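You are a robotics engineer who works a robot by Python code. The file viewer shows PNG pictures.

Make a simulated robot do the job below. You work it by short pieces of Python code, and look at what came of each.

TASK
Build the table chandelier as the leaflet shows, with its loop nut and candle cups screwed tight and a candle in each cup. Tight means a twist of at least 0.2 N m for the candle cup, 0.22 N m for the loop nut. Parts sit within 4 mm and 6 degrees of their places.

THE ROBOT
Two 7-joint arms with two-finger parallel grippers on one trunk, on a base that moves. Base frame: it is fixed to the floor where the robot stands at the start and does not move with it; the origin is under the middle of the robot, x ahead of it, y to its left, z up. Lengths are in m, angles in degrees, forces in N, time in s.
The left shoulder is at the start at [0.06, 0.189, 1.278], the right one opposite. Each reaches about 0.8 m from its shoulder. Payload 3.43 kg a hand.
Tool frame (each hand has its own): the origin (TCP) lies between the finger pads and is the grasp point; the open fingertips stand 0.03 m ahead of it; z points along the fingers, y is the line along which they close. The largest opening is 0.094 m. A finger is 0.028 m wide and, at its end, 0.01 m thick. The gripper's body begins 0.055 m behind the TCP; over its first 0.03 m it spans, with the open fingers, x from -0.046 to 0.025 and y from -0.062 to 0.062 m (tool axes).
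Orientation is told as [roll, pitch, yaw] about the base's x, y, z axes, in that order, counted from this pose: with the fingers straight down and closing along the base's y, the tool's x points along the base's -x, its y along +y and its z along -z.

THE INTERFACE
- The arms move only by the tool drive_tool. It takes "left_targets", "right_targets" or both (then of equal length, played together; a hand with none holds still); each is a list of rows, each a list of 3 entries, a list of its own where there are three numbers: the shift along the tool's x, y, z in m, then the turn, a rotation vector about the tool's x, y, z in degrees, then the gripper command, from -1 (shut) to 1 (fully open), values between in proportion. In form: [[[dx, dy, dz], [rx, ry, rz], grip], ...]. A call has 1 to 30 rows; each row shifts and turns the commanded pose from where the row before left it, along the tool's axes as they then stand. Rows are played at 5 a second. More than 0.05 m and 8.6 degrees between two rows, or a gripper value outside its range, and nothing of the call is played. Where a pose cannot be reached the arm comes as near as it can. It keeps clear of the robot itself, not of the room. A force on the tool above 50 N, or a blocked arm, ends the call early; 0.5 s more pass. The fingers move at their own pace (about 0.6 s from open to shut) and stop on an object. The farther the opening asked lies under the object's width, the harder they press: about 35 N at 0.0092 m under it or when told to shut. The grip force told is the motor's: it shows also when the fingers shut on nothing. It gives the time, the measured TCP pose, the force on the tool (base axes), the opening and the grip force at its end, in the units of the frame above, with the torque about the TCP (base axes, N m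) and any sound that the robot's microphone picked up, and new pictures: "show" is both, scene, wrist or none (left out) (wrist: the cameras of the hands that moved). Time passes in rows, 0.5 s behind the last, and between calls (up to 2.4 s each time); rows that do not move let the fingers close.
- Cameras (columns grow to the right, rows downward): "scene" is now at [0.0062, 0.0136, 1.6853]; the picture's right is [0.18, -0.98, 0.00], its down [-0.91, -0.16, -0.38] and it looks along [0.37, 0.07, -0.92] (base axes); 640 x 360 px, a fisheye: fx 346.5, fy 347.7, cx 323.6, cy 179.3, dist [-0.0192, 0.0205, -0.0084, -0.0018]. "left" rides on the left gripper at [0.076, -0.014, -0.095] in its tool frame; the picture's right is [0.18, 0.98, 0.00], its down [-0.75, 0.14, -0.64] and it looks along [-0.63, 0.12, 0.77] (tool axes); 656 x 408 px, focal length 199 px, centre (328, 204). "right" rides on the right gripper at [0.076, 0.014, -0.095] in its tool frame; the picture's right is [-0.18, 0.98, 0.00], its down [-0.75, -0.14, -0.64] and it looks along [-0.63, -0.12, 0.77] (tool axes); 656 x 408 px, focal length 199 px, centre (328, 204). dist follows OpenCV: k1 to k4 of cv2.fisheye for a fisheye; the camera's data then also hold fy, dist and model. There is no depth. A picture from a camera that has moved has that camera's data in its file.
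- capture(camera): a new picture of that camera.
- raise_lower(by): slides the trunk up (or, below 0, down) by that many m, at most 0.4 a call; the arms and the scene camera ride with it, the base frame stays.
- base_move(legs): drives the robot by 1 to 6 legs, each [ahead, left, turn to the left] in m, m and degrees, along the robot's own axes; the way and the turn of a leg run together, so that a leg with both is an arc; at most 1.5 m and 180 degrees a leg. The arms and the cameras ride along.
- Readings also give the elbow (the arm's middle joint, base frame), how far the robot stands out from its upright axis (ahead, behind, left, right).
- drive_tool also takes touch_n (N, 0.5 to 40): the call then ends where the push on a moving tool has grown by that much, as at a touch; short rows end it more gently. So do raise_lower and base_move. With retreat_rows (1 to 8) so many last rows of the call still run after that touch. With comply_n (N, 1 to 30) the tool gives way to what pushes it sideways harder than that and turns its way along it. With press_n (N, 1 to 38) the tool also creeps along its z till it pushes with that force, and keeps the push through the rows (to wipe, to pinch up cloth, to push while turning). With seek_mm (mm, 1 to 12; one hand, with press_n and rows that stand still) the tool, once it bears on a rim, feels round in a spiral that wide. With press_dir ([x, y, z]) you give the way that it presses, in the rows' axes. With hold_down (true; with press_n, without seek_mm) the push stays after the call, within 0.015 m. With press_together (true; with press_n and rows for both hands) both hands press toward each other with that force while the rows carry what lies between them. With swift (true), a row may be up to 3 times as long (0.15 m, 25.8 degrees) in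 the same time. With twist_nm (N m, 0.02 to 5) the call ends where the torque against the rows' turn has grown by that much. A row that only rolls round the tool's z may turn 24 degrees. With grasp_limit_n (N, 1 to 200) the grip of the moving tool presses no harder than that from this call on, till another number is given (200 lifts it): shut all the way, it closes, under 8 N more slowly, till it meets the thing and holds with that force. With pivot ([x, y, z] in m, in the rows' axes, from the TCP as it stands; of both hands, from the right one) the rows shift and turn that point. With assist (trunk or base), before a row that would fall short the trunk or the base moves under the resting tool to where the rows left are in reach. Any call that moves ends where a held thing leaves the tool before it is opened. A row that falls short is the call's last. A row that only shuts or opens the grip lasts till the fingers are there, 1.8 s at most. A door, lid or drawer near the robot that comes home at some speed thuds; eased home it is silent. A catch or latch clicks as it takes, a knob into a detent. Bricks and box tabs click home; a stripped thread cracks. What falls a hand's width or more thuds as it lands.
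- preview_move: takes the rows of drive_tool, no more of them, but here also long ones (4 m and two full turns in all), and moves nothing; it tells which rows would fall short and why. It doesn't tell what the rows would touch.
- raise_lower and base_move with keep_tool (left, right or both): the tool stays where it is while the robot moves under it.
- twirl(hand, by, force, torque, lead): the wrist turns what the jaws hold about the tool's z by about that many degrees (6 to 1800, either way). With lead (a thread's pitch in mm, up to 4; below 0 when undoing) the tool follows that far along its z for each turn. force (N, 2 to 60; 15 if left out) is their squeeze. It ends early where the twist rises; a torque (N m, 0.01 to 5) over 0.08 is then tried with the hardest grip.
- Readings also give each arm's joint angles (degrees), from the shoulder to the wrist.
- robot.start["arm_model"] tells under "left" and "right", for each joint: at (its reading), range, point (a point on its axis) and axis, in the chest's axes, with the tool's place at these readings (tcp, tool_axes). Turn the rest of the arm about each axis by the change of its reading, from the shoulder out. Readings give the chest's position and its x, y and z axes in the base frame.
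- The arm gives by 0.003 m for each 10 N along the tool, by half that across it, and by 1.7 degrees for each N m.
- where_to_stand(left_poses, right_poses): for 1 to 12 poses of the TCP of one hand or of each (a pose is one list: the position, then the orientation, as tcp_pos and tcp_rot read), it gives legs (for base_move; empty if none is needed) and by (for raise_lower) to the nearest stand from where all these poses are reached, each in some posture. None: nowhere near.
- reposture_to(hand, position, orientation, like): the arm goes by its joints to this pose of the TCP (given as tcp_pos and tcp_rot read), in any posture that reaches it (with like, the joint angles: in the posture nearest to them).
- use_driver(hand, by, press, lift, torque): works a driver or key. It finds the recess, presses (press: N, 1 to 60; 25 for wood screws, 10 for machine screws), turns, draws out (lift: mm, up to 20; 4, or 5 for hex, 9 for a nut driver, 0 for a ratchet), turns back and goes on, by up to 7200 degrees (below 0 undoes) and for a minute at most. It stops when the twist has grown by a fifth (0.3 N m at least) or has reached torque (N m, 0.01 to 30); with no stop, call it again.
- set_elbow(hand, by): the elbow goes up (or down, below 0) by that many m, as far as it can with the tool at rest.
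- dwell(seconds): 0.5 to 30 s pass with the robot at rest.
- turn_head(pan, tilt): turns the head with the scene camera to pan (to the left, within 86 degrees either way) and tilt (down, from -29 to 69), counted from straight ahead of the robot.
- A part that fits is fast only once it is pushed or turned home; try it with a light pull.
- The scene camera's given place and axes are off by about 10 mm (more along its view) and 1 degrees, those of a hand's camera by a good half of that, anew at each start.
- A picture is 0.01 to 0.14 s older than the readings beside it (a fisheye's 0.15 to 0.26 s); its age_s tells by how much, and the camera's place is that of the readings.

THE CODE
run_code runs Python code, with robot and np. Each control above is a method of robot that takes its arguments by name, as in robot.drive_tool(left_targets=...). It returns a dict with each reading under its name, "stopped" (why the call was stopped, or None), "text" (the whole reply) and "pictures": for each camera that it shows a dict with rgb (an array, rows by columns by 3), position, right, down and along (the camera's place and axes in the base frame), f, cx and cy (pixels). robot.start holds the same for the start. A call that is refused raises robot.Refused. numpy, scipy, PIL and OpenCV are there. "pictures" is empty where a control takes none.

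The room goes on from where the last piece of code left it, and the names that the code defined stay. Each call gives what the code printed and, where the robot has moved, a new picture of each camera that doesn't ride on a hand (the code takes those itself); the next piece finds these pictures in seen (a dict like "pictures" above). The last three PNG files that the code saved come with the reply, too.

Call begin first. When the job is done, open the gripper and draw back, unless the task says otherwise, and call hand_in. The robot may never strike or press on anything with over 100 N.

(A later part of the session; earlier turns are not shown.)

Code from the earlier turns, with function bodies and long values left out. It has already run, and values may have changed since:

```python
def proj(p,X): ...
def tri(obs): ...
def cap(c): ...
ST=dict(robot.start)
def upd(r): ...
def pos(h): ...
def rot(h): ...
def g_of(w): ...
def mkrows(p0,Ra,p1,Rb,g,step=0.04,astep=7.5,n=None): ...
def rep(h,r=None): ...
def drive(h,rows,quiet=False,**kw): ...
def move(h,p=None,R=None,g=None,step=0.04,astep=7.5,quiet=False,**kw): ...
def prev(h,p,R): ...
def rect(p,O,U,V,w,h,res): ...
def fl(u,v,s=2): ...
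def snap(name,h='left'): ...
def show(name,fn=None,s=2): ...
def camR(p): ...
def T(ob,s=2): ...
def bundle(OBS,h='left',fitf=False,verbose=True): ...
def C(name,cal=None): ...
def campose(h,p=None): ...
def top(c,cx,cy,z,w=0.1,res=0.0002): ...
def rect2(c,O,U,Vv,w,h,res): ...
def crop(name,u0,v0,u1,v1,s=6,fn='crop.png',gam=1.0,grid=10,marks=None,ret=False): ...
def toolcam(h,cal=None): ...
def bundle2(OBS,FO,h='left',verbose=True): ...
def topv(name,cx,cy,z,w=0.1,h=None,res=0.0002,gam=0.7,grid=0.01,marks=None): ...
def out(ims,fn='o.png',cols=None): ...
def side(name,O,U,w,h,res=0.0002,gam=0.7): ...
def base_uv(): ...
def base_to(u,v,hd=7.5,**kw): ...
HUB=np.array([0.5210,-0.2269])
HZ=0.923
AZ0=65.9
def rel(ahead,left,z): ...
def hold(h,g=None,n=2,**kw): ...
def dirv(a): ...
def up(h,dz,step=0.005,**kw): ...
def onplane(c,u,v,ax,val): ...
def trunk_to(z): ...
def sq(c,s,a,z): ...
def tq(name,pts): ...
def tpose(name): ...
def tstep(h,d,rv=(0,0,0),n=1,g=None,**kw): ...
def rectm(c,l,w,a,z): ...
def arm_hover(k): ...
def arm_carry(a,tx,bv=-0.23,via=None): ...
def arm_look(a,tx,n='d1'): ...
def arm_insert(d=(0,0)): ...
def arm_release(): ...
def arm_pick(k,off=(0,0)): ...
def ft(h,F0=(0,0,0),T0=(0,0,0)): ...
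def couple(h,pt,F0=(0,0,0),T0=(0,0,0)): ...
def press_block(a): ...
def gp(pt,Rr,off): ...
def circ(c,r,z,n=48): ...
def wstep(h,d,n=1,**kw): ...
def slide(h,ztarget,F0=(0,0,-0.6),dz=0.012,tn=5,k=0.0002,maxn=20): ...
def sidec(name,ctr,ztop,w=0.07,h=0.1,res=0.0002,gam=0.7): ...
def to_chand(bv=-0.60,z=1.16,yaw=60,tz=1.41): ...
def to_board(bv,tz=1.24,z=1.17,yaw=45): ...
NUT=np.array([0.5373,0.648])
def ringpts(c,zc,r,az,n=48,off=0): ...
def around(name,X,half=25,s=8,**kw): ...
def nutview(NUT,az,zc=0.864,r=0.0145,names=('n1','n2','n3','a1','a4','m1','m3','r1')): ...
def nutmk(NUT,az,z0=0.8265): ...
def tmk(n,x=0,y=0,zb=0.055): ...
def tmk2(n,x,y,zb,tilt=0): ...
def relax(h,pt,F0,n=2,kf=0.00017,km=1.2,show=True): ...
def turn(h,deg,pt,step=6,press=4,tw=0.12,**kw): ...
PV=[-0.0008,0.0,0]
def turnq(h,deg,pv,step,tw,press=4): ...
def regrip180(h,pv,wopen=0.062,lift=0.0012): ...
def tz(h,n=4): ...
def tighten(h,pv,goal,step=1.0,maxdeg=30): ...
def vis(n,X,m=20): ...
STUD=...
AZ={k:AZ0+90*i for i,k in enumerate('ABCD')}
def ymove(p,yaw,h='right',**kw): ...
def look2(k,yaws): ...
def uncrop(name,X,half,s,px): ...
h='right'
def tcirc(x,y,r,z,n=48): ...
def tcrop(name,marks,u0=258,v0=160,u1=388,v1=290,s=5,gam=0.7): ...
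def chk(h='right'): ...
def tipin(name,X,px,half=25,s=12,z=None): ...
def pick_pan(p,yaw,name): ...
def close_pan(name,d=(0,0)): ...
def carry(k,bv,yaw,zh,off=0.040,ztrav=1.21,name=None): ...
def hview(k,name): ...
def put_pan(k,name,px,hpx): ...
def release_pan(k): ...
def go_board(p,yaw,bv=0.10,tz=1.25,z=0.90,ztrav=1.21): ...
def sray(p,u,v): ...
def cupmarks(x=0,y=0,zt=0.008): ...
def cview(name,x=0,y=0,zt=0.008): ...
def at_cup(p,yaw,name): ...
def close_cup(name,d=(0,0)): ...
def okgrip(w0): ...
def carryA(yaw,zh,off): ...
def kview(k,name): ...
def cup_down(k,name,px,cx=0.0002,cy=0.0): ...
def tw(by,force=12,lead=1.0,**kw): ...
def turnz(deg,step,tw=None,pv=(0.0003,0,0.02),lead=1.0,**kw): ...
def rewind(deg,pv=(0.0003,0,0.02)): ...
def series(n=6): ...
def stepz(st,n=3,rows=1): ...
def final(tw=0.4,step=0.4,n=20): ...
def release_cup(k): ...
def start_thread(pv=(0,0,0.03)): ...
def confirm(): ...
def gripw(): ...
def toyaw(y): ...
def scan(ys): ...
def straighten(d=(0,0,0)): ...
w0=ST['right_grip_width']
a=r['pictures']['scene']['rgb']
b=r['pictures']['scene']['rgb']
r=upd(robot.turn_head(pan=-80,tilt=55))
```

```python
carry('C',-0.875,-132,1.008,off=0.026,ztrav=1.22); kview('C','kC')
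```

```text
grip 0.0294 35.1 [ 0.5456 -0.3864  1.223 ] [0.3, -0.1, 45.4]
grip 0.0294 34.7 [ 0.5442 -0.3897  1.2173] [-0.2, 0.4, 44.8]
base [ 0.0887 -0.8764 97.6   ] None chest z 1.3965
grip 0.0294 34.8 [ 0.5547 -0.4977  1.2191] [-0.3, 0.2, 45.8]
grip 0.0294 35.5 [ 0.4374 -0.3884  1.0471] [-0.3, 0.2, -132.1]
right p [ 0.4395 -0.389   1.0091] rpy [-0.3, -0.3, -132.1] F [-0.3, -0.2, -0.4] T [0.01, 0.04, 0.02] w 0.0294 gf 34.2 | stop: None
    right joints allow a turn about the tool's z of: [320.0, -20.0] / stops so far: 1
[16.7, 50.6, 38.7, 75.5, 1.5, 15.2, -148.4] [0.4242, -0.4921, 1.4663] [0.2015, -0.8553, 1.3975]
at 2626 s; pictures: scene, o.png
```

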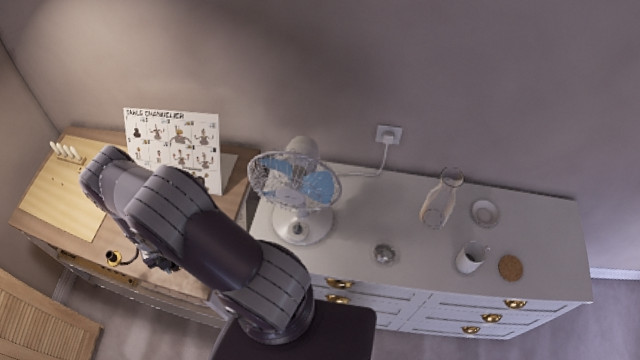

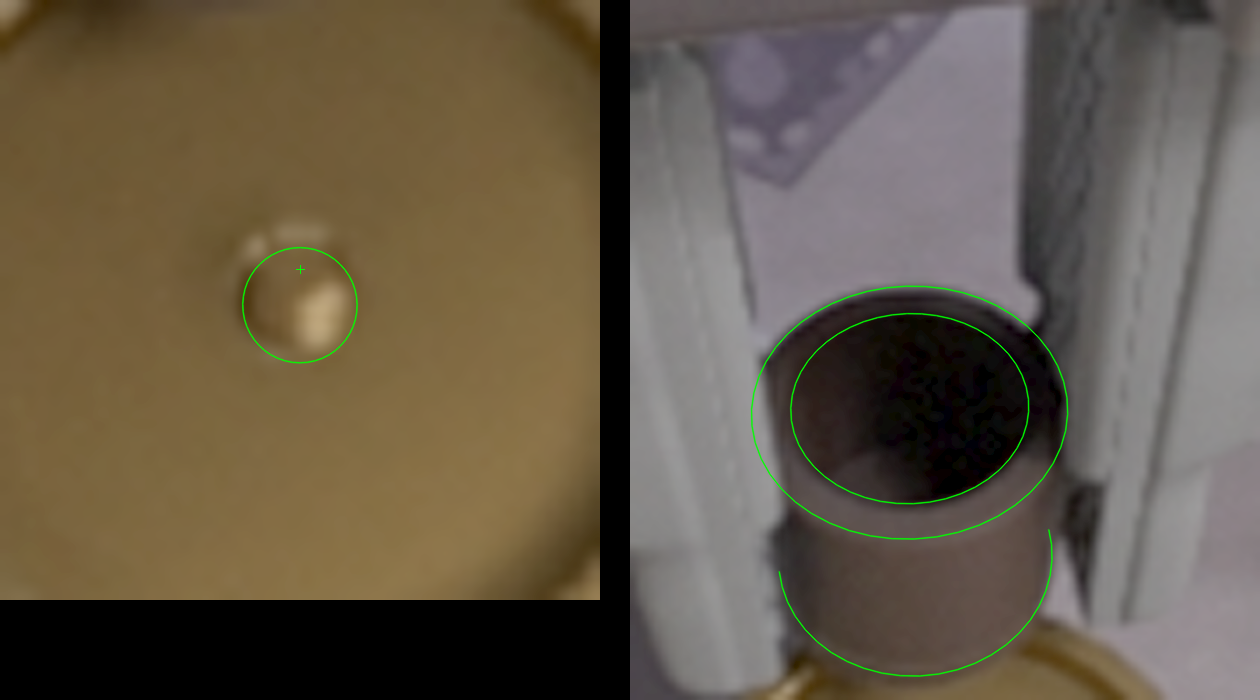

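```python
F0=cup_down('C','kC',(297,268),cx=0.0007)
print(ST['right_joint angles'])
```

```text
tip world [ 0.4565 -0.3704  0.9585] tool [0.0257 0.     0.0501]
F0 [-0.3 -0.4 -2. ] [ 0.4561 -0.3702  1.0066]
stopped True
right p [ 0.4552 -0.3692  1.0004] rpy [-0.1, -0.2, -132.1] F [0.0, -1.5, -1.2] T [-0.02, -0.08, -0.04] w 0.0293 gf 34.6 | stop: None
[18.5, 55.5, 35.8, 70.2, 0.6, 18.7, -149.3]
at 2633 s; pictures: scene
```

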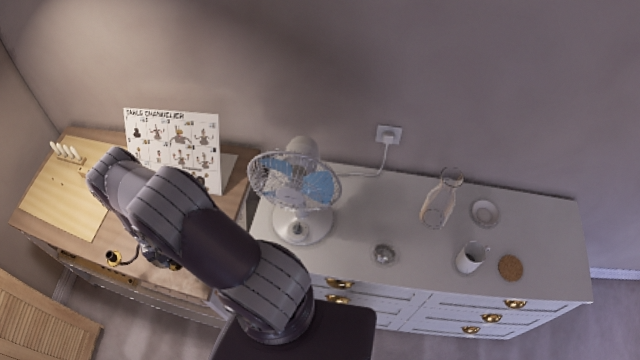

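```python
start_thread((0.0006,0,0.03))
up(h,0.0008,0.0012,quiet=True); hold(h,n=6,quiet=True); print('pull',pos(h),ST['right_contact_force'],ST['right_ft_torque'])
Fz=ST['right_contact_force'][2]
up(h,-0.0009,0.0012,quiet=True); hold(h,n=4,quiet=True); print('back',pos(h),ST['right_contact_force'],ST['right_ft_torque'])
```

```text
turn [ 0.4571 -0.3683  0.9986] [0.3, 0.0, 77.8] 0.0293 35.4  []   tool F [-0.9  0.5  1. ] T [ 0.2  -0.1  -0.05]
[18.6, 56.0, 34.5, 71.1, 1.0, 18.1, 0.2]
turn [ 0.4561 -0.3705  0.9976] [0.0, 0.2, -72.0] 0.0293 34.9  []   tool F [-2.8 -1.2 -0.7] T [-0.07  0.03 -0.01]
[18.5, 56.6, 33.5, 72.0, 0.5, 17.8, 150.7]
   tool F [-2.3 -0.7 -0.6] T [-0.07  0.01  0.02]
pull [ 0.4562 -0.3705  0.9976] [-0.2, 0.7, -0.9] [0.05, -0.05, 0.01]
pull [ 0.4573 -0.3702  0.9982] [0.1, 1.9, -3.2] [0.11, -0.03, 0.03]
back [ 0.457  -0.3702  0.9981] [0.9, 1.9, -1.5] [0.1, -0.08, 0.0]
at 2648 s; pictures: scene
```

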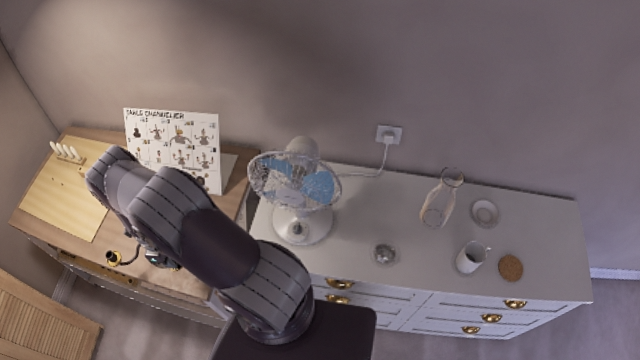

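```python
assert Fz<-2.0
rewind(120,pv=(0.0006,0,0.03))
snap('kC2','right'); im=cview('kC2',zt=0.0075)
r=tw(960)
snap('kC3','right'); out([im,cview('kC3',zt=pos(h)[2]-0.989)])
```

```text
rewound [ 0.4569 -0.37    0.9984] [0.3, 0.2, 47.9] [18.6, 56.1, 34.4, 71.2, 0.9, 18.3, 30.2]
right p [ 0.4573 -0.3698  0.998 ] rpy [0.1, 1.2, -12.9] F [0.2, 0.8, 0.6] T [0.02, -0.01, -0.04] w 0.0457 gf 0.0 | stop: None
    clock: 2712.5 / stops so far: 1 / fingers rolled: 960.0 / strokes: 7
[19.1, 55.4, 36.1, 69.9, 3.4, 18.6, 88.0]
at 2713 s; pictures: scene, o.png
```

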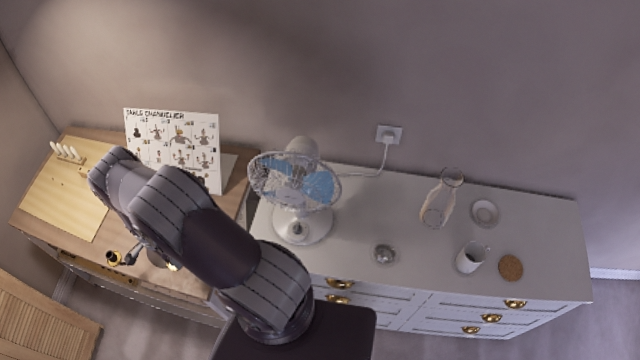

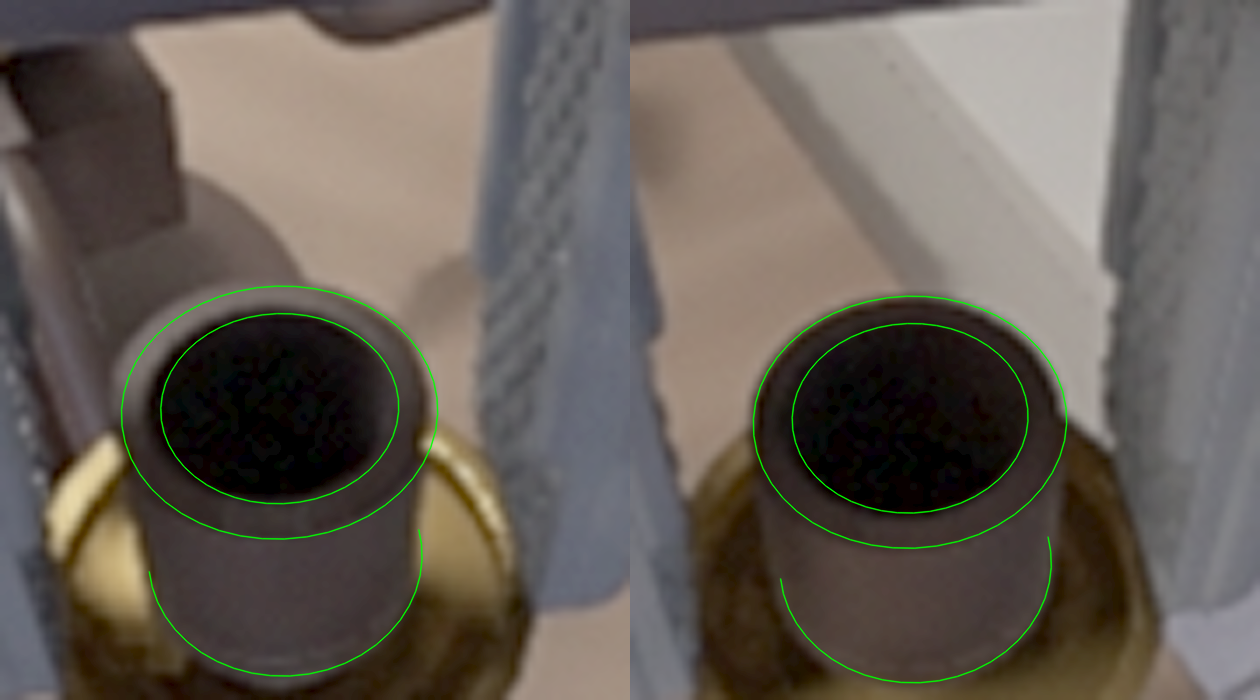

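```python
straighten((0,0,0.0015)); rewind(240,pv=(0,0,0.02)); straighten()
snap('kC4','right'); im=cview('kC4',zt=pos(h)[2]-0.989)
hold(h,g_of(0.034),3,quiet=True); hold(h,-1,6,quiet=True,grasp_limit_n=200); hold(h,n=3)
def slowturn(deg=24,step=0.8,tw=0.15):
    n=int(round(deg/step)); y0=ST['right_tcp_rot'][2]
    r=drive(h,[[[0,0,step/360*0.001],[0,0,step],-1]]*n,pivot=[0.0002,0,0.02],twist_nm=tw,quiet=True)
    ex=[l for l in r['text'].split('\n') if any(s in l for s in('sound','heard','crack','click','reach'))]
    t0=ST['right_ft_torque'][2]
    print('turned %.1f'%((y0-ST['right_tcp_rot'][2]+180)%360-180),'STOP' if r['stopped'] else '','T',t0,series(2),ST['right_contact_force'],ST['right_grip_width'],ST['right_joint angles'][6],ex or ''); return r
for i in range(12):
    r=slowturn()
    if r['stopped']: break
out([im])
```

```text
right p [ 0.456  -0.3697  0.9984] rpy [-0.4, -0.1, -12.7] F [0.4, 0.4, 0.6] T [-0.03, 0.0, 0.01] w 0.0457 gf 0.1 | stop: None
rewound [ 0.4581 -0.3705  0.9972] [0.0, 0.2, -132.8] [18.5, 55.9, 35.6, 70.2, -0.1, 18.3, -148.0]
right p [ 0.458  -0.3705  0.9973] rpy [0.0, 0.2, -132.8] F [0.0, 0.4, -0.7] T [0.02, -0.01, 0.0] w 0.0457 gf 0.1 | stop: None
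right p [ 0.4575 -0.3695  0.9961] rpy [0.2, -0.5, -132.8] F [0.3, 0.1, -0.2] T [-0.02, -0.03, 0.02] w 0.029 gf 35.1 | stop: None
    right joints allow a turn about the tool's z of: [320.0, -20.0] / stops so far: 1
turned 24.0  T 0.01 [0.03, 0.0] [-0.4, 0.0, -1.2] 0.029 -124.9 
turned 23.9  T 0.03 [-0.02, 0.04] [-1.2, 0.8, 0.4] 0.029 -100.9 
turned 24.0  T 0.0 [0.05, 0.03] [-0.1, 2.6, -1.8] 0.029 -76.9 
turned 24.0  T 0.03 [0.03, 0.02] [0.4, 0.3, 0.9] 0.029 -52.7 
turned 24.1  T 0.0 [0.02, 0.0] [-0.3, -0.8, -1.3] 0.029 -29.0 
turned 24.1  T 0.06 [0.06, 0.02] [-0.6, 0.4, -0.1] 0.029 -5.0 
turned 23.7  T 0.11 [0.02, 0.04] [-1.4, 0.3, 0.0] 0.029 18.6 
turned 24.2  T 0.12 [0.05, 0.08] [0.5, 0.0, -0.2] 0.029 43.1 
turned 23.7  T 0.2 [0.05, 0.05] [-0.5, -0.2, -2.0] 0.029 67.0 
turned 7.7 STOP T -0.06 [-0.03, -0.04] [0.3, -1.6, -0.2] 0.029 75.1
at 2800 s; pictures: scene, o.png
```

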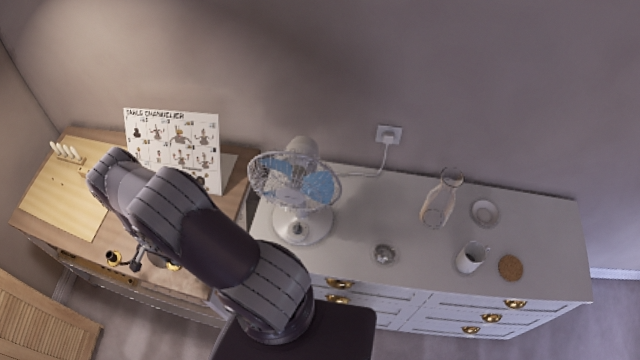

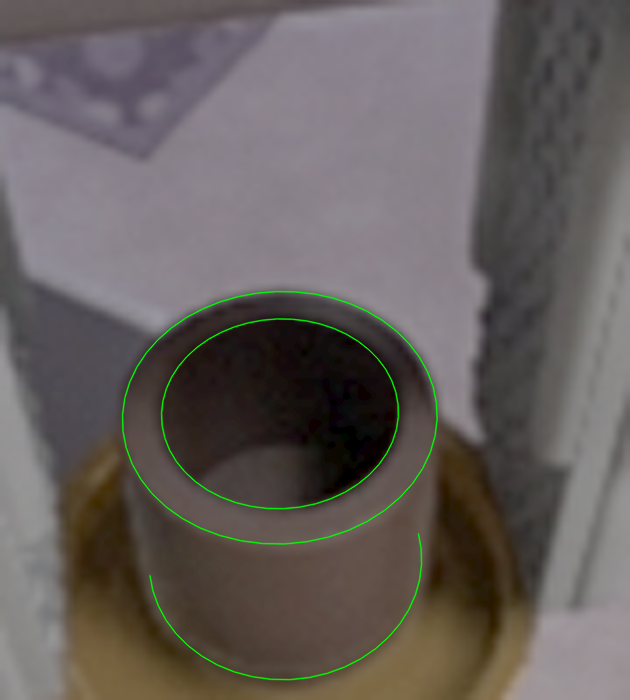

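```python
for i in range(7):
    r=slowturn(12,0.8,0.45)
    if r['stopped']: break
print(series(6))
```

```text
turned 11.5  T 0.22 [0.08, 0.08] [0.0, 1.1, 0.0] 0.029 86.7 
turned 11.3  T 0.3 [0.18, 0.13] [-0.6, 1.2, 0.8] 0.029 98.5 
turned 11.6  T 0.29 [0.19, 0.16] [-1.6, -1.0, 0.7] 0.029 110.2 
turned 11.3  T 0.37 [0.21, 0.21] [-1.0, 3.3, -0.4] 0.029 122.2 
turned 11.9  T 0.37 [0.23, 0.16] [-0.3, 1.4, -1.0] 0.029 134.6 
turned 11.1  T 0.41 [0.3, 0.24] [-2.4, 0.2, -0.2] 0.029 146.0 
turned 11.1  T 0.45 [0.33, 0.2] [-2.1, 0.5, 0.1] 0.029 158.2 
[0.18, 0.17, 0.1, 0.12, 0.07, 0.11]
at 2842 s; pictures: scene
```

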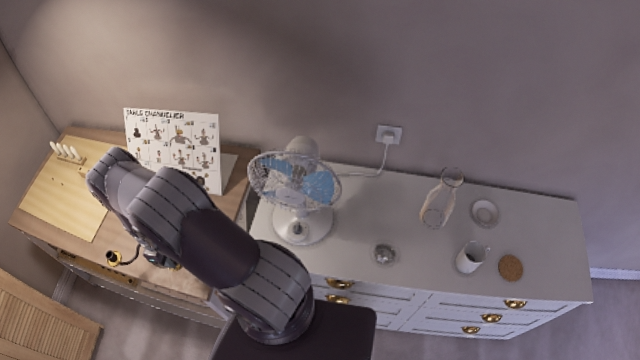

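```python
ims=release_cup('C')
out(ims)
r=base_to(0.086,-0.66,97.5)
for i,yaw in enumerate([65.9,155.9,-24.1,-114.1]):
    ymove(np.r_[HUB[:2]+0.03*dirv(yaw),1.20],yaw,g=1,quiet=True); snap('hub%d'%i,'right'); print(pos(h),ST['right_tcp_rot'],ST['right_joint angles'])
print(HUB,AZ0,AZ)
```

```text
[ 0.4582 -0.3677  1.2099] [18.6, 25.7, 27.8, 88.4, 0.1, 38.4, 159.1]
[0.3, 0.0, 45.1] [18.5, 25.0, 28.4, 89.1, 0.4, 37.4, 33.7]
base [ 0.0865 -0.6608 97.5   ] None chest z 1.3967
[ 0.5347 -0.2021  1.2018] [-0.1, -0.2, 65.8] [34.6, 24.5, 29.6, 90.4, -0.2, 35.1, -2.7]
[ 0.4922 -0.214   1.1986] [0.1, 0.1, 155.9] [29.7, 20.3, 32.0, 95.8, -0.1, 32.0, -88.0]
[ 0.5474 -0.2395  1.2004] [0.1, 0.3, -24.0] [39.3, 20.6, 31.8, 95.6, 0.5, 32.0, 81.8]
Traceback (most recent call last):
  File "code208", line 5, in <module>
    ymove(np.r_[HUB[:2]+0.03*dirv(yaw),1.20],yaw,g=1,quiet=True); snap('hub%d'%i,'right'); print(pos(h),ST['right_tcp_rot'],ST['right_joint angles'])
    ~~~~~^^^^^^^^^^^^^^^^^^^^^^^^^^^^^^^^^^^^^^^^^^^^^^^^^^^^^^^
  File "code118", line 10, in ymove
    assert abs(tgt-d1)<168,('wrist',tgt,d1)
           ^^^^^^^^^^^^^^^
AssertionError: ('wrist', -114.1, np.float64(62.78350185429267))
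at 2868 s; pictures: scene, o.png
```

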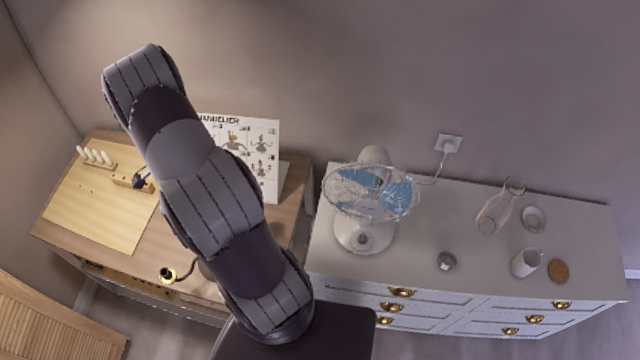

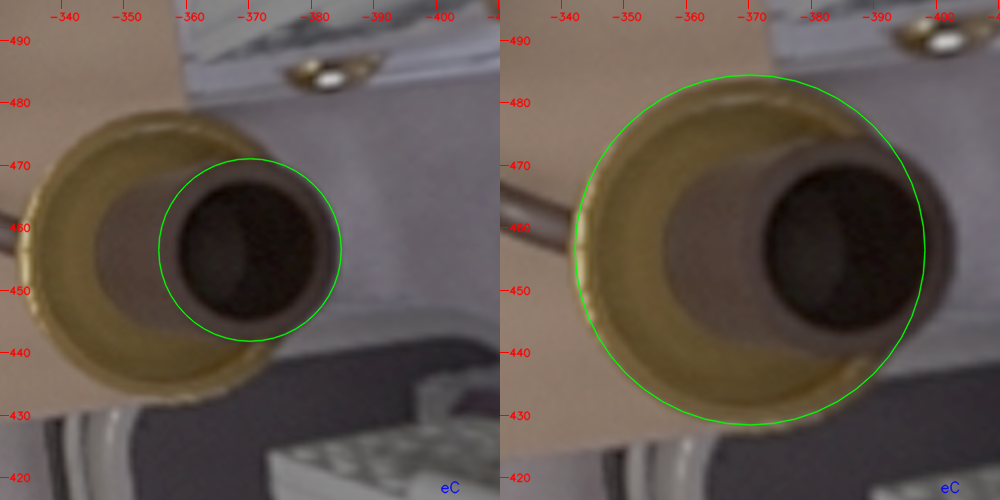

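```python
STUD['C']=np.array([0.4563,-0.3698])
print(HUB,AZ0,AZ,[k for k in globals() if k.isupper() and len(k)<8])
def hubmarks(z,az=65.9,c=None):
    c=HUB[:2] if c is None else c
    return [np.array([np.r_[c+0.02*dirv(az+90*i),z],np.r_[c+0.07*dirv(az+90*i),z]]) for i in range(4)]
out([topv('hub%d'%i,HUB[0],HUB[1],0.90,0.15,res=0.00025,grid=0.02,gam=0.6,marks=hubmarks(0.90)) for i in range(3)])
```

```text
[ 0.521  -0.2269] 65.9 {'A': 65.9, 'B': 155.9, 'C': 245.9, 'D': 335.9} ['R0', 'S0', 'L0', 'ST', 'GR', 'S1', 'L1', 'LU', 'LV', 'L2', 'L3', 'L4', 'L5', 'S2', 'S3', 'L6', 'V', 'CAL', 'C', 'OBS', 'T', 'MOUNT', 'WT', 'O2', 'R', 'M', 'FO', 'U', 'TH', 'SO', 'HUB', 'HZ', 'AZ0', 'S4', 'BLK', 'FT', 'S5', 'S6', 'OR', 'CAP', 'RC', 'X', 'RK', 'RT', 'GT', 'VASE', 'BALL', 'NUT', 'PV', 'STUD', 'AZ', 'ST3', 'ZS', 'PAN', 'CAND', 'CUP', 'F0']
at 2868 s; pictures: o.png
```

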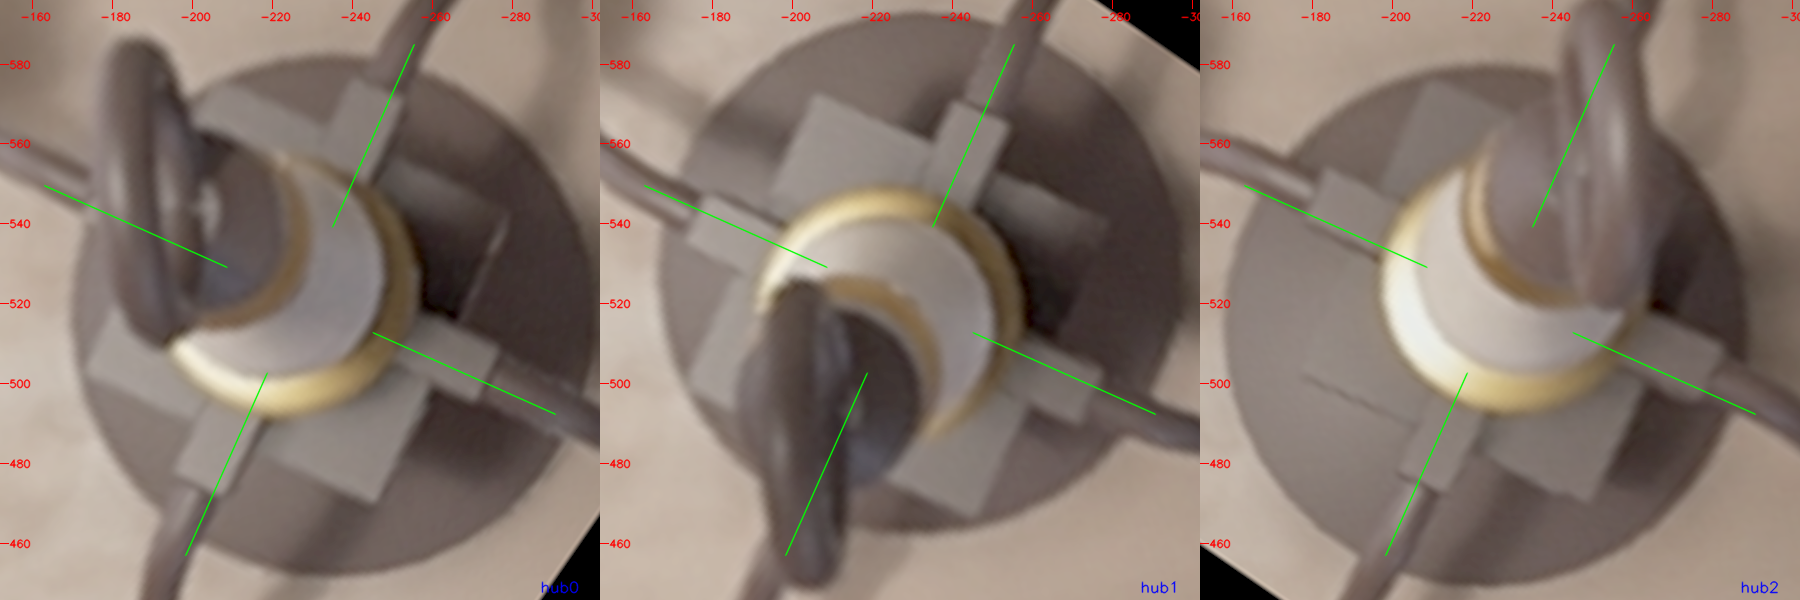

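```python
print(HZ)
def fromtop(name,px,z=0.90,w=0.15,res=0.00025):
    X=np.array([HUB[0]+w/2-(px[1]+.5)*res,HUB[1]+w/2-(px[0]+.5)*res,z]); uv=proj(C(name),X); return (C(name),uv[0],uv[1])
cs={'n':{'hub0':(232,85),'hub1':(217,94),'hub2':(232,80)},'e':{'hub0':(509,215),'hub1':(510,219)},'s':{'hub0':(375,503),'hub1':(375,517),'hub2':(388,501)},'w':{'hub0':(87,372),'hub1':(86,392),'hub2':(104,377)}}
for k,ob in cs.items(): print(k,tri([fromtop(n,p) for n,p in ob.items()]))
def sq(az,s,z,c): return np.array([np.r_[c+s/np.sqrt(2)*dirv(az+45+90*i),z] for i in range(5)])
zh=HZ if np.ndim(HZ)==0 else 0.885
out([topv('hub%d'%i,HUB[0],HUB[1],zh,0.13,res=0.0002,grid=0.02,gam=0.6,marks=[sq(65.9,0.083,zh,HUB[:2])]) for i in range(3)])
```

```text
0.923
n (array([ 0.5722, -0.2098,  0.9128]), [0.0021, 0.002, 0.0006])
e (array([ 0.5414, -0.2791,  0.906 ]), [0.0, 0.0])
s (array([ 0.4712, -0.2466,  0.9194]), [0.0004, 0.0004, 0.0])
w (array([ 0.5014, -0.179 ,  0.9233]), [0.001, 0.0007, 0.001])
at 2868 s; pictures: o.png
```

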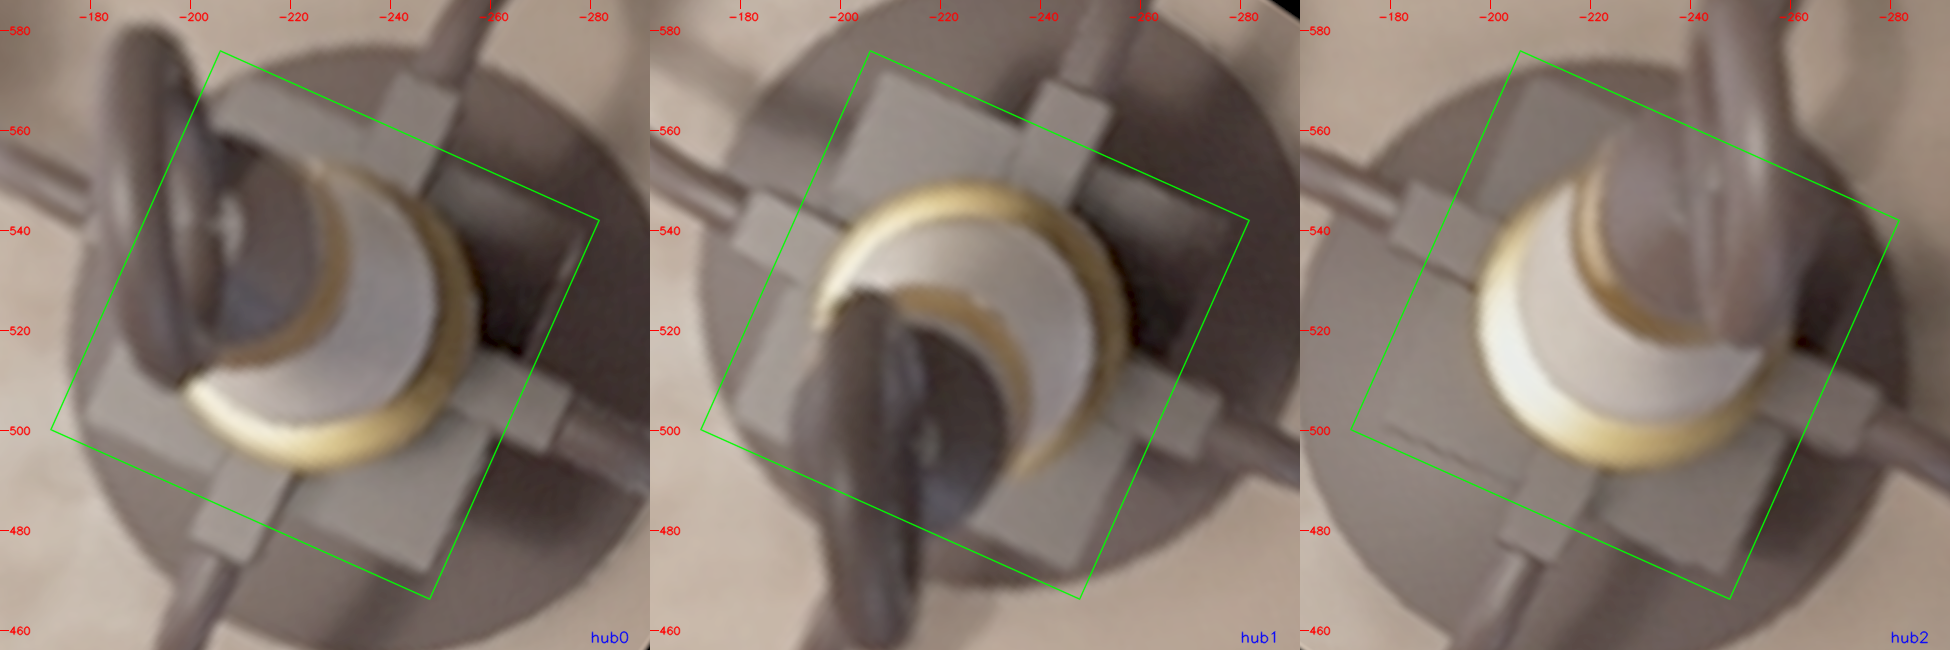

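```python
HUB=np.array([0.5212,-0.2279]); AZ0=65.6
NOM={k:HUB+0.156*dirv(AZ0+90*i) for i,k in enumerate('ABCD')}; print(NOM)
ymove(np.r_[HUB,1.21],45,quiet=True)
r=base_to(0.086,-0.58,97.5)
def over(k,yaw,z=1.04):
    ymove(np.r_[STUD[k],1.21],yaw,g=g_of(0.05),quiet=True); move(h,np.r_[STUD[k],z],[0,0,yaw],step=0.025,quiet=True)
def cupxy(k,name):
    snap(name,'right'); return topv(name,NOM[k][0],NOM[k][1],0.988,0.05,res=0.0001,marks=[circ(NOM[k],0.0146,0.988),circ(NOM[k],0.011,0.988)])
over('A',65.6); im1=cupxy('A','rA0')
move(h,np.r_[STUD['A'],0.998],[0,0,65.6],step=0.008,quiet=True)
snap('rA1','right'); out([im1,cview('rA1',zt=pos(h)[2]-0.988)])
```

```text
{'A': array([ 0.5856, -0.0858]), 'B': array([ 0.3791, -0.1635]), 'C': array([ 0.4568, -0.37  ]), 'D': array([ 0.6633, -0.2923])}
base [ 0.0871 -0.5773 97.4   ] None chest z 1.3974
at 2878 s; pictures: scene, o.png
```

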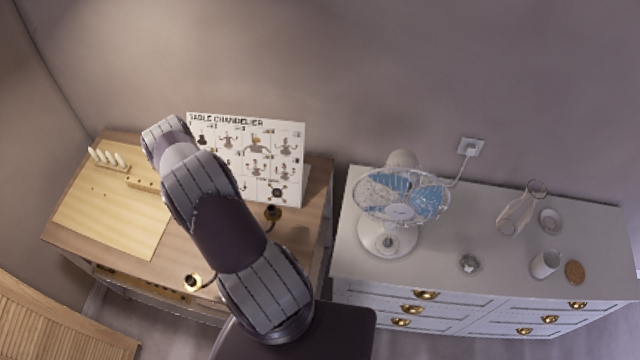

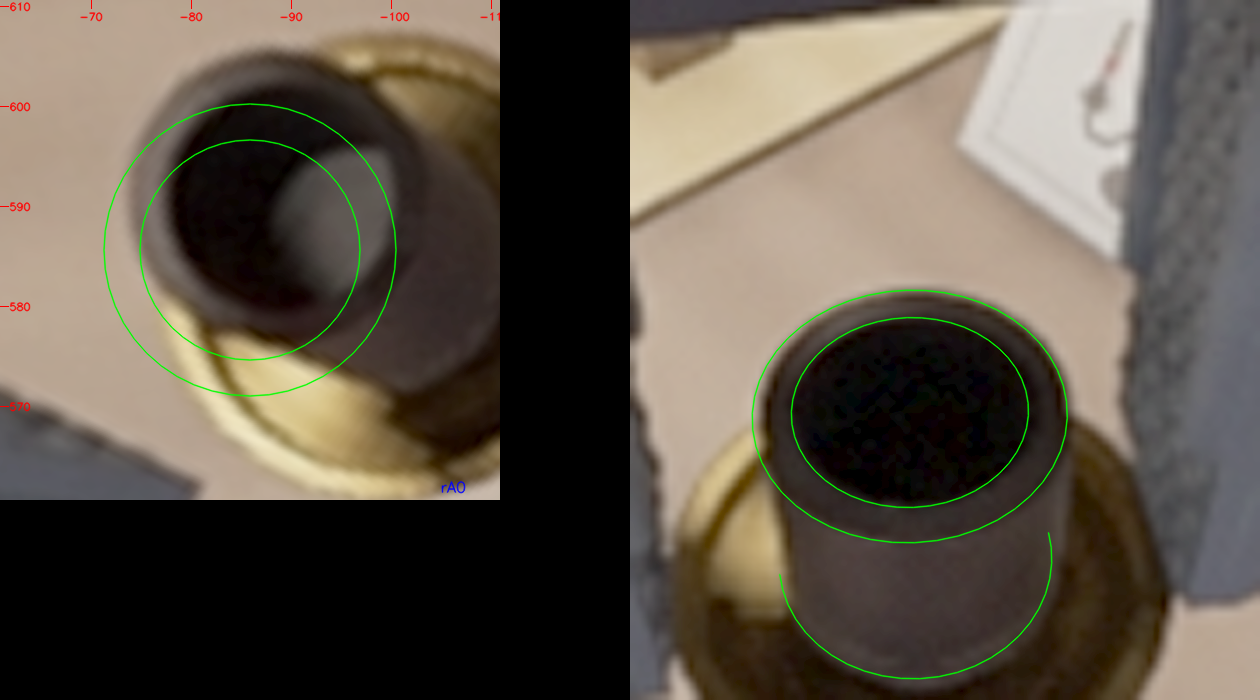

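```python
def nudge(total,sgn=1,fmax=6):
    tstep(h,[0,sgn*0.008,0],n=4,quiet=True); done=0.008
    while done<total-1e-5:
        d=min(0.0015,total-done); tstep(h,[0,sgn*d,0],n=2,quiet=True); done+=d; hold(h,n=3,quiet=True)
        F=rot(h).T@np.array(ST['right_contact_force']); print(round(done,4),pos(h),F.round(1))
        if abs(F[1])>fmax: break
    tstep(h,[0,-sgn*0.008,0],n=2,quiet=True)
nudge(0.0160)
move(h,np.r_[NOM['A'],pos(h)[2]],quiet=True); up(h,1.04-pos(h)[2],0.01,quiet=True)
out([cupxy('A','rA2')])
```

```text
0.0095 [ 0.5808 -0.0844  0.997 ] [-0.4  0.5  0.5]
0.011 [ 0.5803 -0.0841  0.9968] [-0.7 -1.2 -0.3]
0.0125 [ 0.5781 -0.0821  0.9978] [-1.1 -0.5  0.4]
0.014 [ 0.5776 -0.0826  0.996 ] [-0.3 -1.8 -0.7]
0.0155 [ 0.5759 -0.0815  0.9963] [ 0.4 -1.1  0.5]
0.016 [ 0.5761 -0.0814  0.9959] [-0.3 -1.1  0.5]
at 2890 s; pictures: scene, o.png
```

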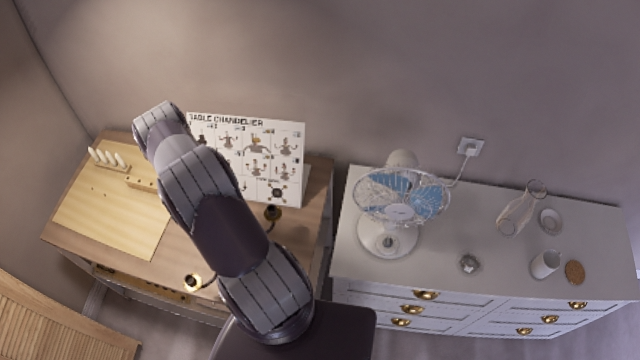

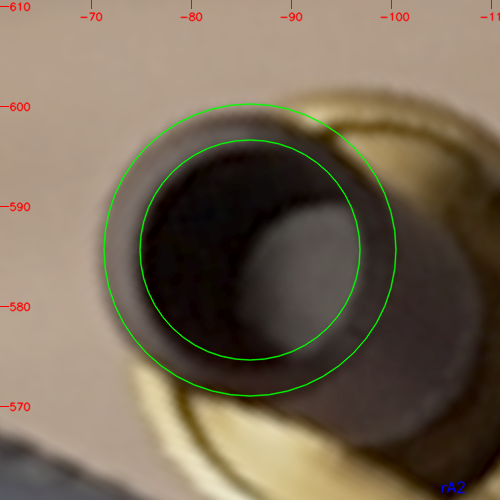

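```python
STUD['A']=np.array([0.5850,-0.0854])
up(h,1.21-pos(h)[2],0.03,quiet=True)
over('B',155.6); im1=cupxy('B','rB0'); print(ST['right_joint angles'])
move(h,np.r_[STUD['B'],0.998],[0,0,155.6],step=0.008,quiet=True)
snap('rB1','right'); out([im1,cview('rB1',zt=pos(h)[2]-0.988)])
```

```text
[15.0, 37.0, 45.9, 90.5, 1.8, 6.6, -74.9]
at 2900 s; pictures: scene, o.png
```

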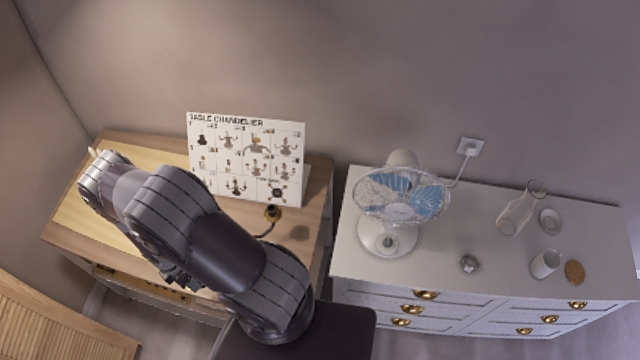

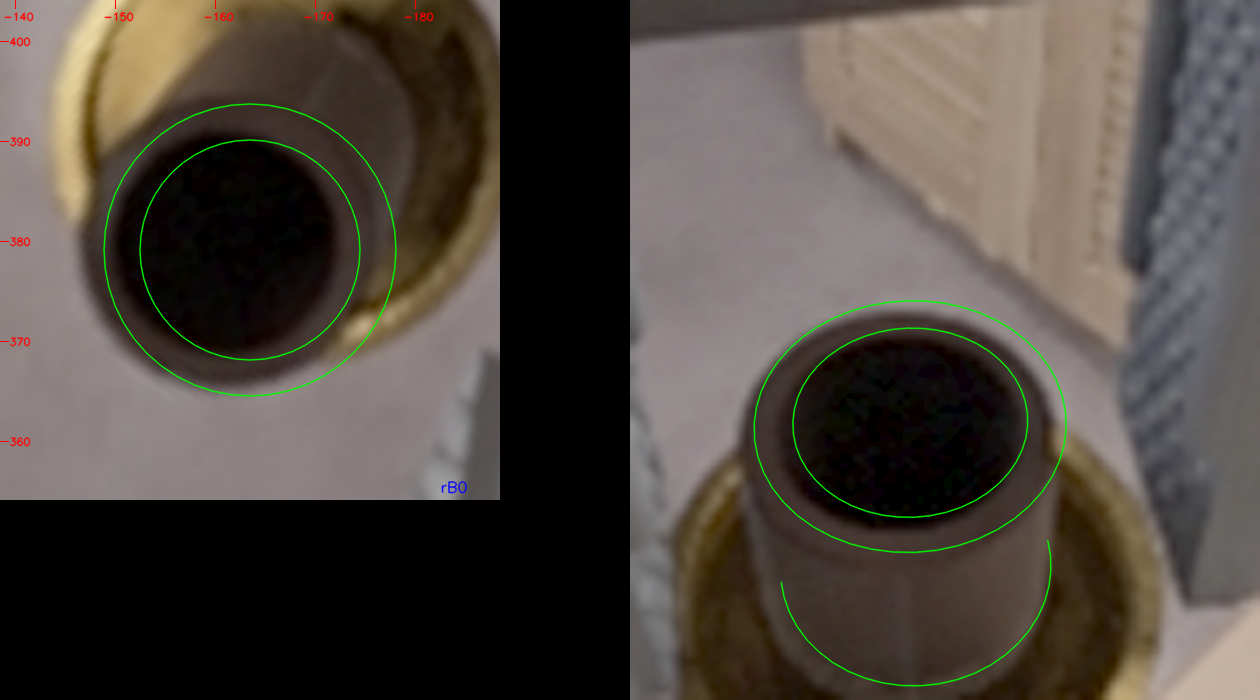

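```python
nudge(0.0142)
move(h,np.r_[NOM['B'],pos(h)[2]],quiet=True); up(h,1.04-pos(h)[2],0.01,quiet=True)
im=cupxy('B','rB2')
up(h,1.21-pos(h)[2],0.03,quiet=True)
ymove(np.r_[HUB+0.076*dirv(90)+0.014*dirv(0),1.19],90,g=1,quiet=True)
snap('loop0','right'); print(ST['right_joint angles'])
out([im,topv('loop0',HUB[0],HUB[1],1.09,0.07,res=0.00014,marks=[np.r_[HUB,1.09]])])
print(NUT,PV)
```

```text
0.0095 [ 0.377  -0.165   0.9978] [0.1 0.2 0.4]
0.011 [ 0.3748 -0.1669  0.9981] [-0.5 -0.1 -0.4]
0.0125 [ 0.3739 -0.1686  0.9991] [-1.2 -1.9  0. ]
0.014 [ 0.3742 -0.1696  0.997 ] [-0.8 -2.7 -0.5]
0.0142 [ 0.3741 -0.17    0.9968] [ 0.1 -1.3 -0.6]
[38.6, 22.6, 32.1, 93.7, -0.3, 31.7, -30.8]
[0.5373 0.648 ] [-0.0008, 0.0, 0]
at 2916 s; pictures: scene, o.png
```

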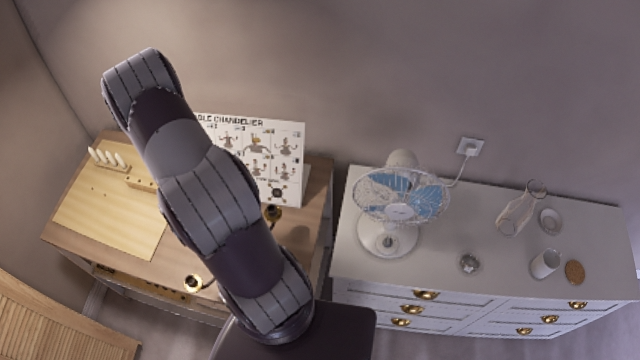

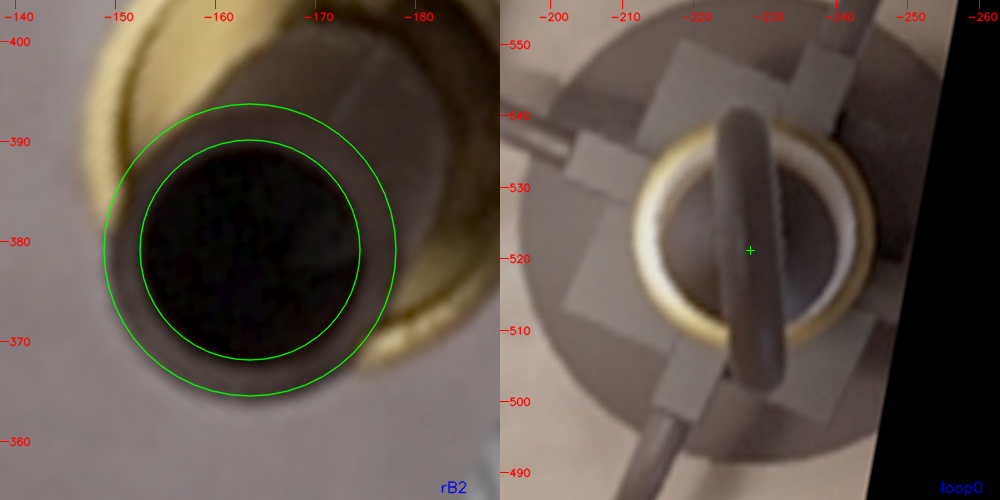

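```python
STUD['B']=np.array([0.3784,-0.1637])
ymove(np.r_[HUB,1.19],3.2,g=g_of(0.03),quiet=True)
move(h,np.r_[HUB,1.15],[0,0,3.2],step=0.01,quiet=True)
r=up(h,1.110-pos(h)[2],0.004,touch_n=3.5); snap('loop1','right')
out([crop('loop1',248,130,408,330,4,ret=True,gam=0.6,marks=[np.array([np.r_[HUB,1.0],np.r_[HUB,1.11]])])])
```

```text
right p [ 0.5206 -0.2289  1.1098] rpy [-0.5, 0.0, 2.8] F [0.7, 0.1, -0.3] T [0.02, 0.0, 0.02] w 0.0297 gf 0.0 | stop: None
    right joints allow a turn about the tool's z of: [120.0, -220.0] / stops so far: 1
at 2924 s; pictures: scene, o.png
```

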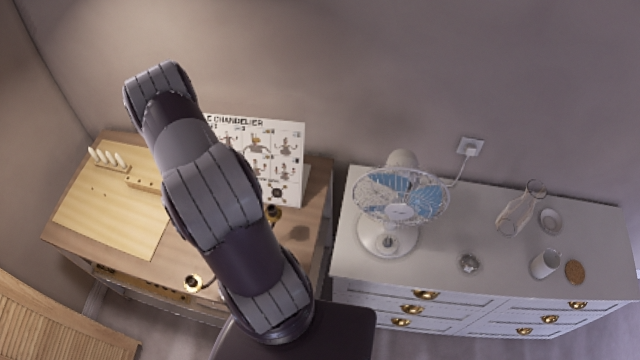

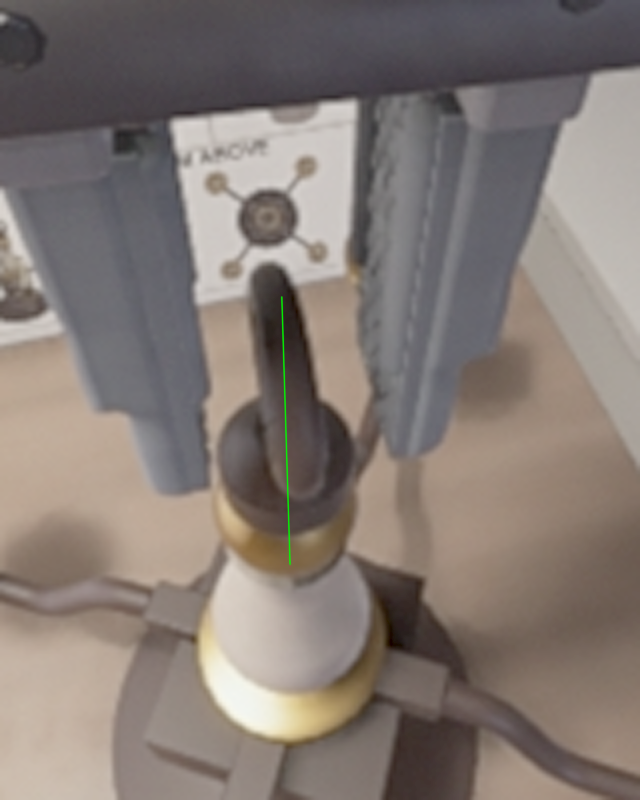

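```python
tstep(h,[0,0.0008,0],quiet=True)
hold(h,g_of(0.012),3,quiet=True); hold(h,-1,6,quiet=True,grasp_limit_n=30); hold(h,n=4); ft(h); print(series(4))
relax(h,[0,0,0.02],np.zeros(3),2,kf=0.00022)
for i in range(8):
    t0,s=stepz(0.3,n=4)
    if np.mean(s)>0.3: break
print(series(10))
```

```text
right p [ 0.5207 -0.2286  1.1102] rpy [-0.1, 0.0, 3.3] F [0.1, 0.7, 1.2] T [0.07, -0.02, 0.08] w 0.0079 gf 29.1 | stop: None
    right joints allow a turn about the tool's z of: [120.0, -220.0] / stops so far: 1
   tool F [-0.1  0.7 -1.2] T [-0.07 -0.02 -0.08]
[0.04, 0.03, 0.05, 0.07]
   relax F [-0.3  0.3 -1.5] T [ 0.02  0.08 -0.05] [ 0.5207 -0.2286  1.1102] [-0.1, 0.0, 3.3]
  0.3 yaw 3.1->2.9  T 0.29 [0.1, 0.1, 0.07, 0.07] 0.0079 
  0.3 yaw 2.7->2.7  T 0.25 [0.22, 0.18, 0.19, 0.17] 0.0079 
  0.3 yaw 2.7->2.7  T 0.28 [0.23, 0.3, 0.27, 0.26] 0.0079 
  0.3 yaw 2.5->2.5  T 0.56 [0.45, 0.47, 0.39, 0.44] 0.0079 
[0.45, 0.43, 0.4, 0.4, 0.45, 0.42, 0.46, 0.41, 0.45, 0.43]
at 2946 s; pictures: scene
```

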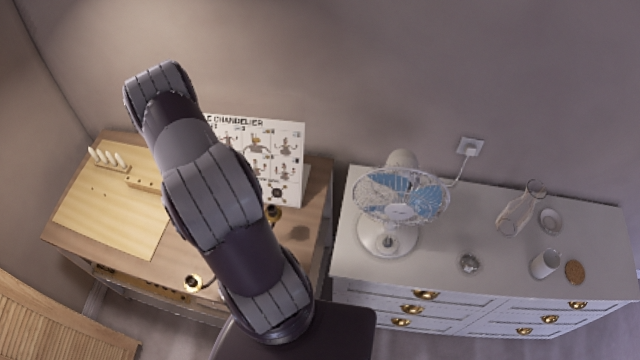

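```python
stepz(-0.9,n=2,rows=3)
stepz(-2.0,n=2,rows=5); stepz(-2.0,n=4,rows=5)
stepz(2.4,n=4,rows=6)
for i in range(12):
    t0,s=stepz(0.3,n=3)
    if np.mean(s)>0.3: break
print(series(6))
```

```text
-0.9 yaw 2.7->2.7  T 0.16 [0.16, 0.12] 0.0079 
 -2.0 yaw 4.4->4.5  T -0.09 [-0.06, -0.08] 0.0079 
 -2.0 yaw 6.1->6.5  T -0.21 [-0.08, -0.06, -0.05, -0.03] 0.0079 
  2.4 yaw 4.8->4.7  T 0.15 [0.11, 0.13, 0.08, 0.09] 0.0079 
  0.3 yaw 4.6->4.2  T 0.30 [0.12, 0.1, 0.09] 0.0079 
  0.3 yaw 4.1->4.0  T 0.27 [0.06, 0.14, 0.08] 0.0079 
  0.3 yaw 3.8->3.5  T 0.23 [0.08, 0.08, 0.12] 0.0079 
  0.3 yaw 3.5->3.1  T 0.15 [0.09, 0.11, 0.11] 0.0079 
  0.3 yaw 3.0->2.9  T 0.17 [0.12, 0.09, 0.09] 0.0079 
  0.3 yaw 2.9->2.8  T 0.11 [0.12, 0.1, 0.07] 0.0079 
  0.3 yaw 2.7->2.7  T 0.42 [0.2, 0.23, 0.21] 0.0079 
  0.3 yaw 2.3->2.3  T 0.60 [0.41, 0.38, 0.47] 0.0079 
[0.46, 0.44, 0.4, 0.44, 0.42, 0.39]
at 2976 s; pictures: scene
```

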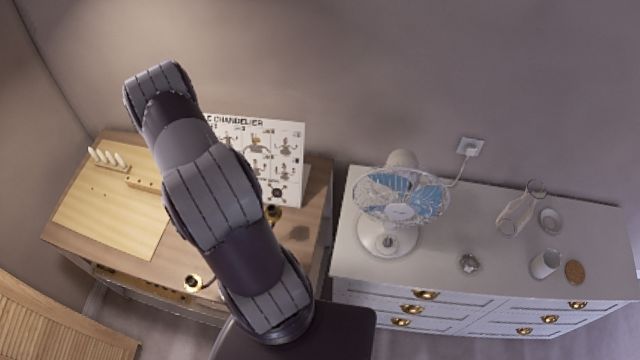

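```python
stepz(-0.4,n=2)
hold(h,g_of(0.014),3,quiet=True); hold(h,g_of(0.035),3,quiet=True,grasp_limit_n=200); rep(h)
up(h,0.04,0.008,quiet=True); up(h,1.21-pos(h)[2],0.03,quiet=True)
snap('loop2','right')
move(h,rel(0.31,-0.40,1.22),[0,0,45],step=0.03,quiet=True)
r=base_to(0.086,-0.875,97.5)
def seat_view(k,yaw,name):
    over(k,yaw); im1=cupxy(k,name+'0')
    move(h,np.r_[STUD[k],0.996],[0,0,yaw],step=0.008,quiet=True); print(ST['right_joint angles'])
    snap(name+'1','right'); out([im1,cview(name+'1',zt=pos(h)[2]-0.988)])
seat_view('C',160,'qC')
```

```text
-0.4 yaw 2.5->2.5  T 0.24 [0.33, 0.32] 0.0079 
right p [ 0.5215 -0.228   1.1107] rpy [0.1, 0.0, 2.5] F [-0.4, -0.4, -0.4] T [-0.03, -0.02, -0.01] w 0.0346 gf 0.2 | stop: None
base [ 0.0864 -0.8765 97.5   ] None chest z 1.3976
[18.5, 57.4, 33.3, 70.5, -0.6, 18.7, -80.4]
at 2994 s; pictures: scene, o.png
```

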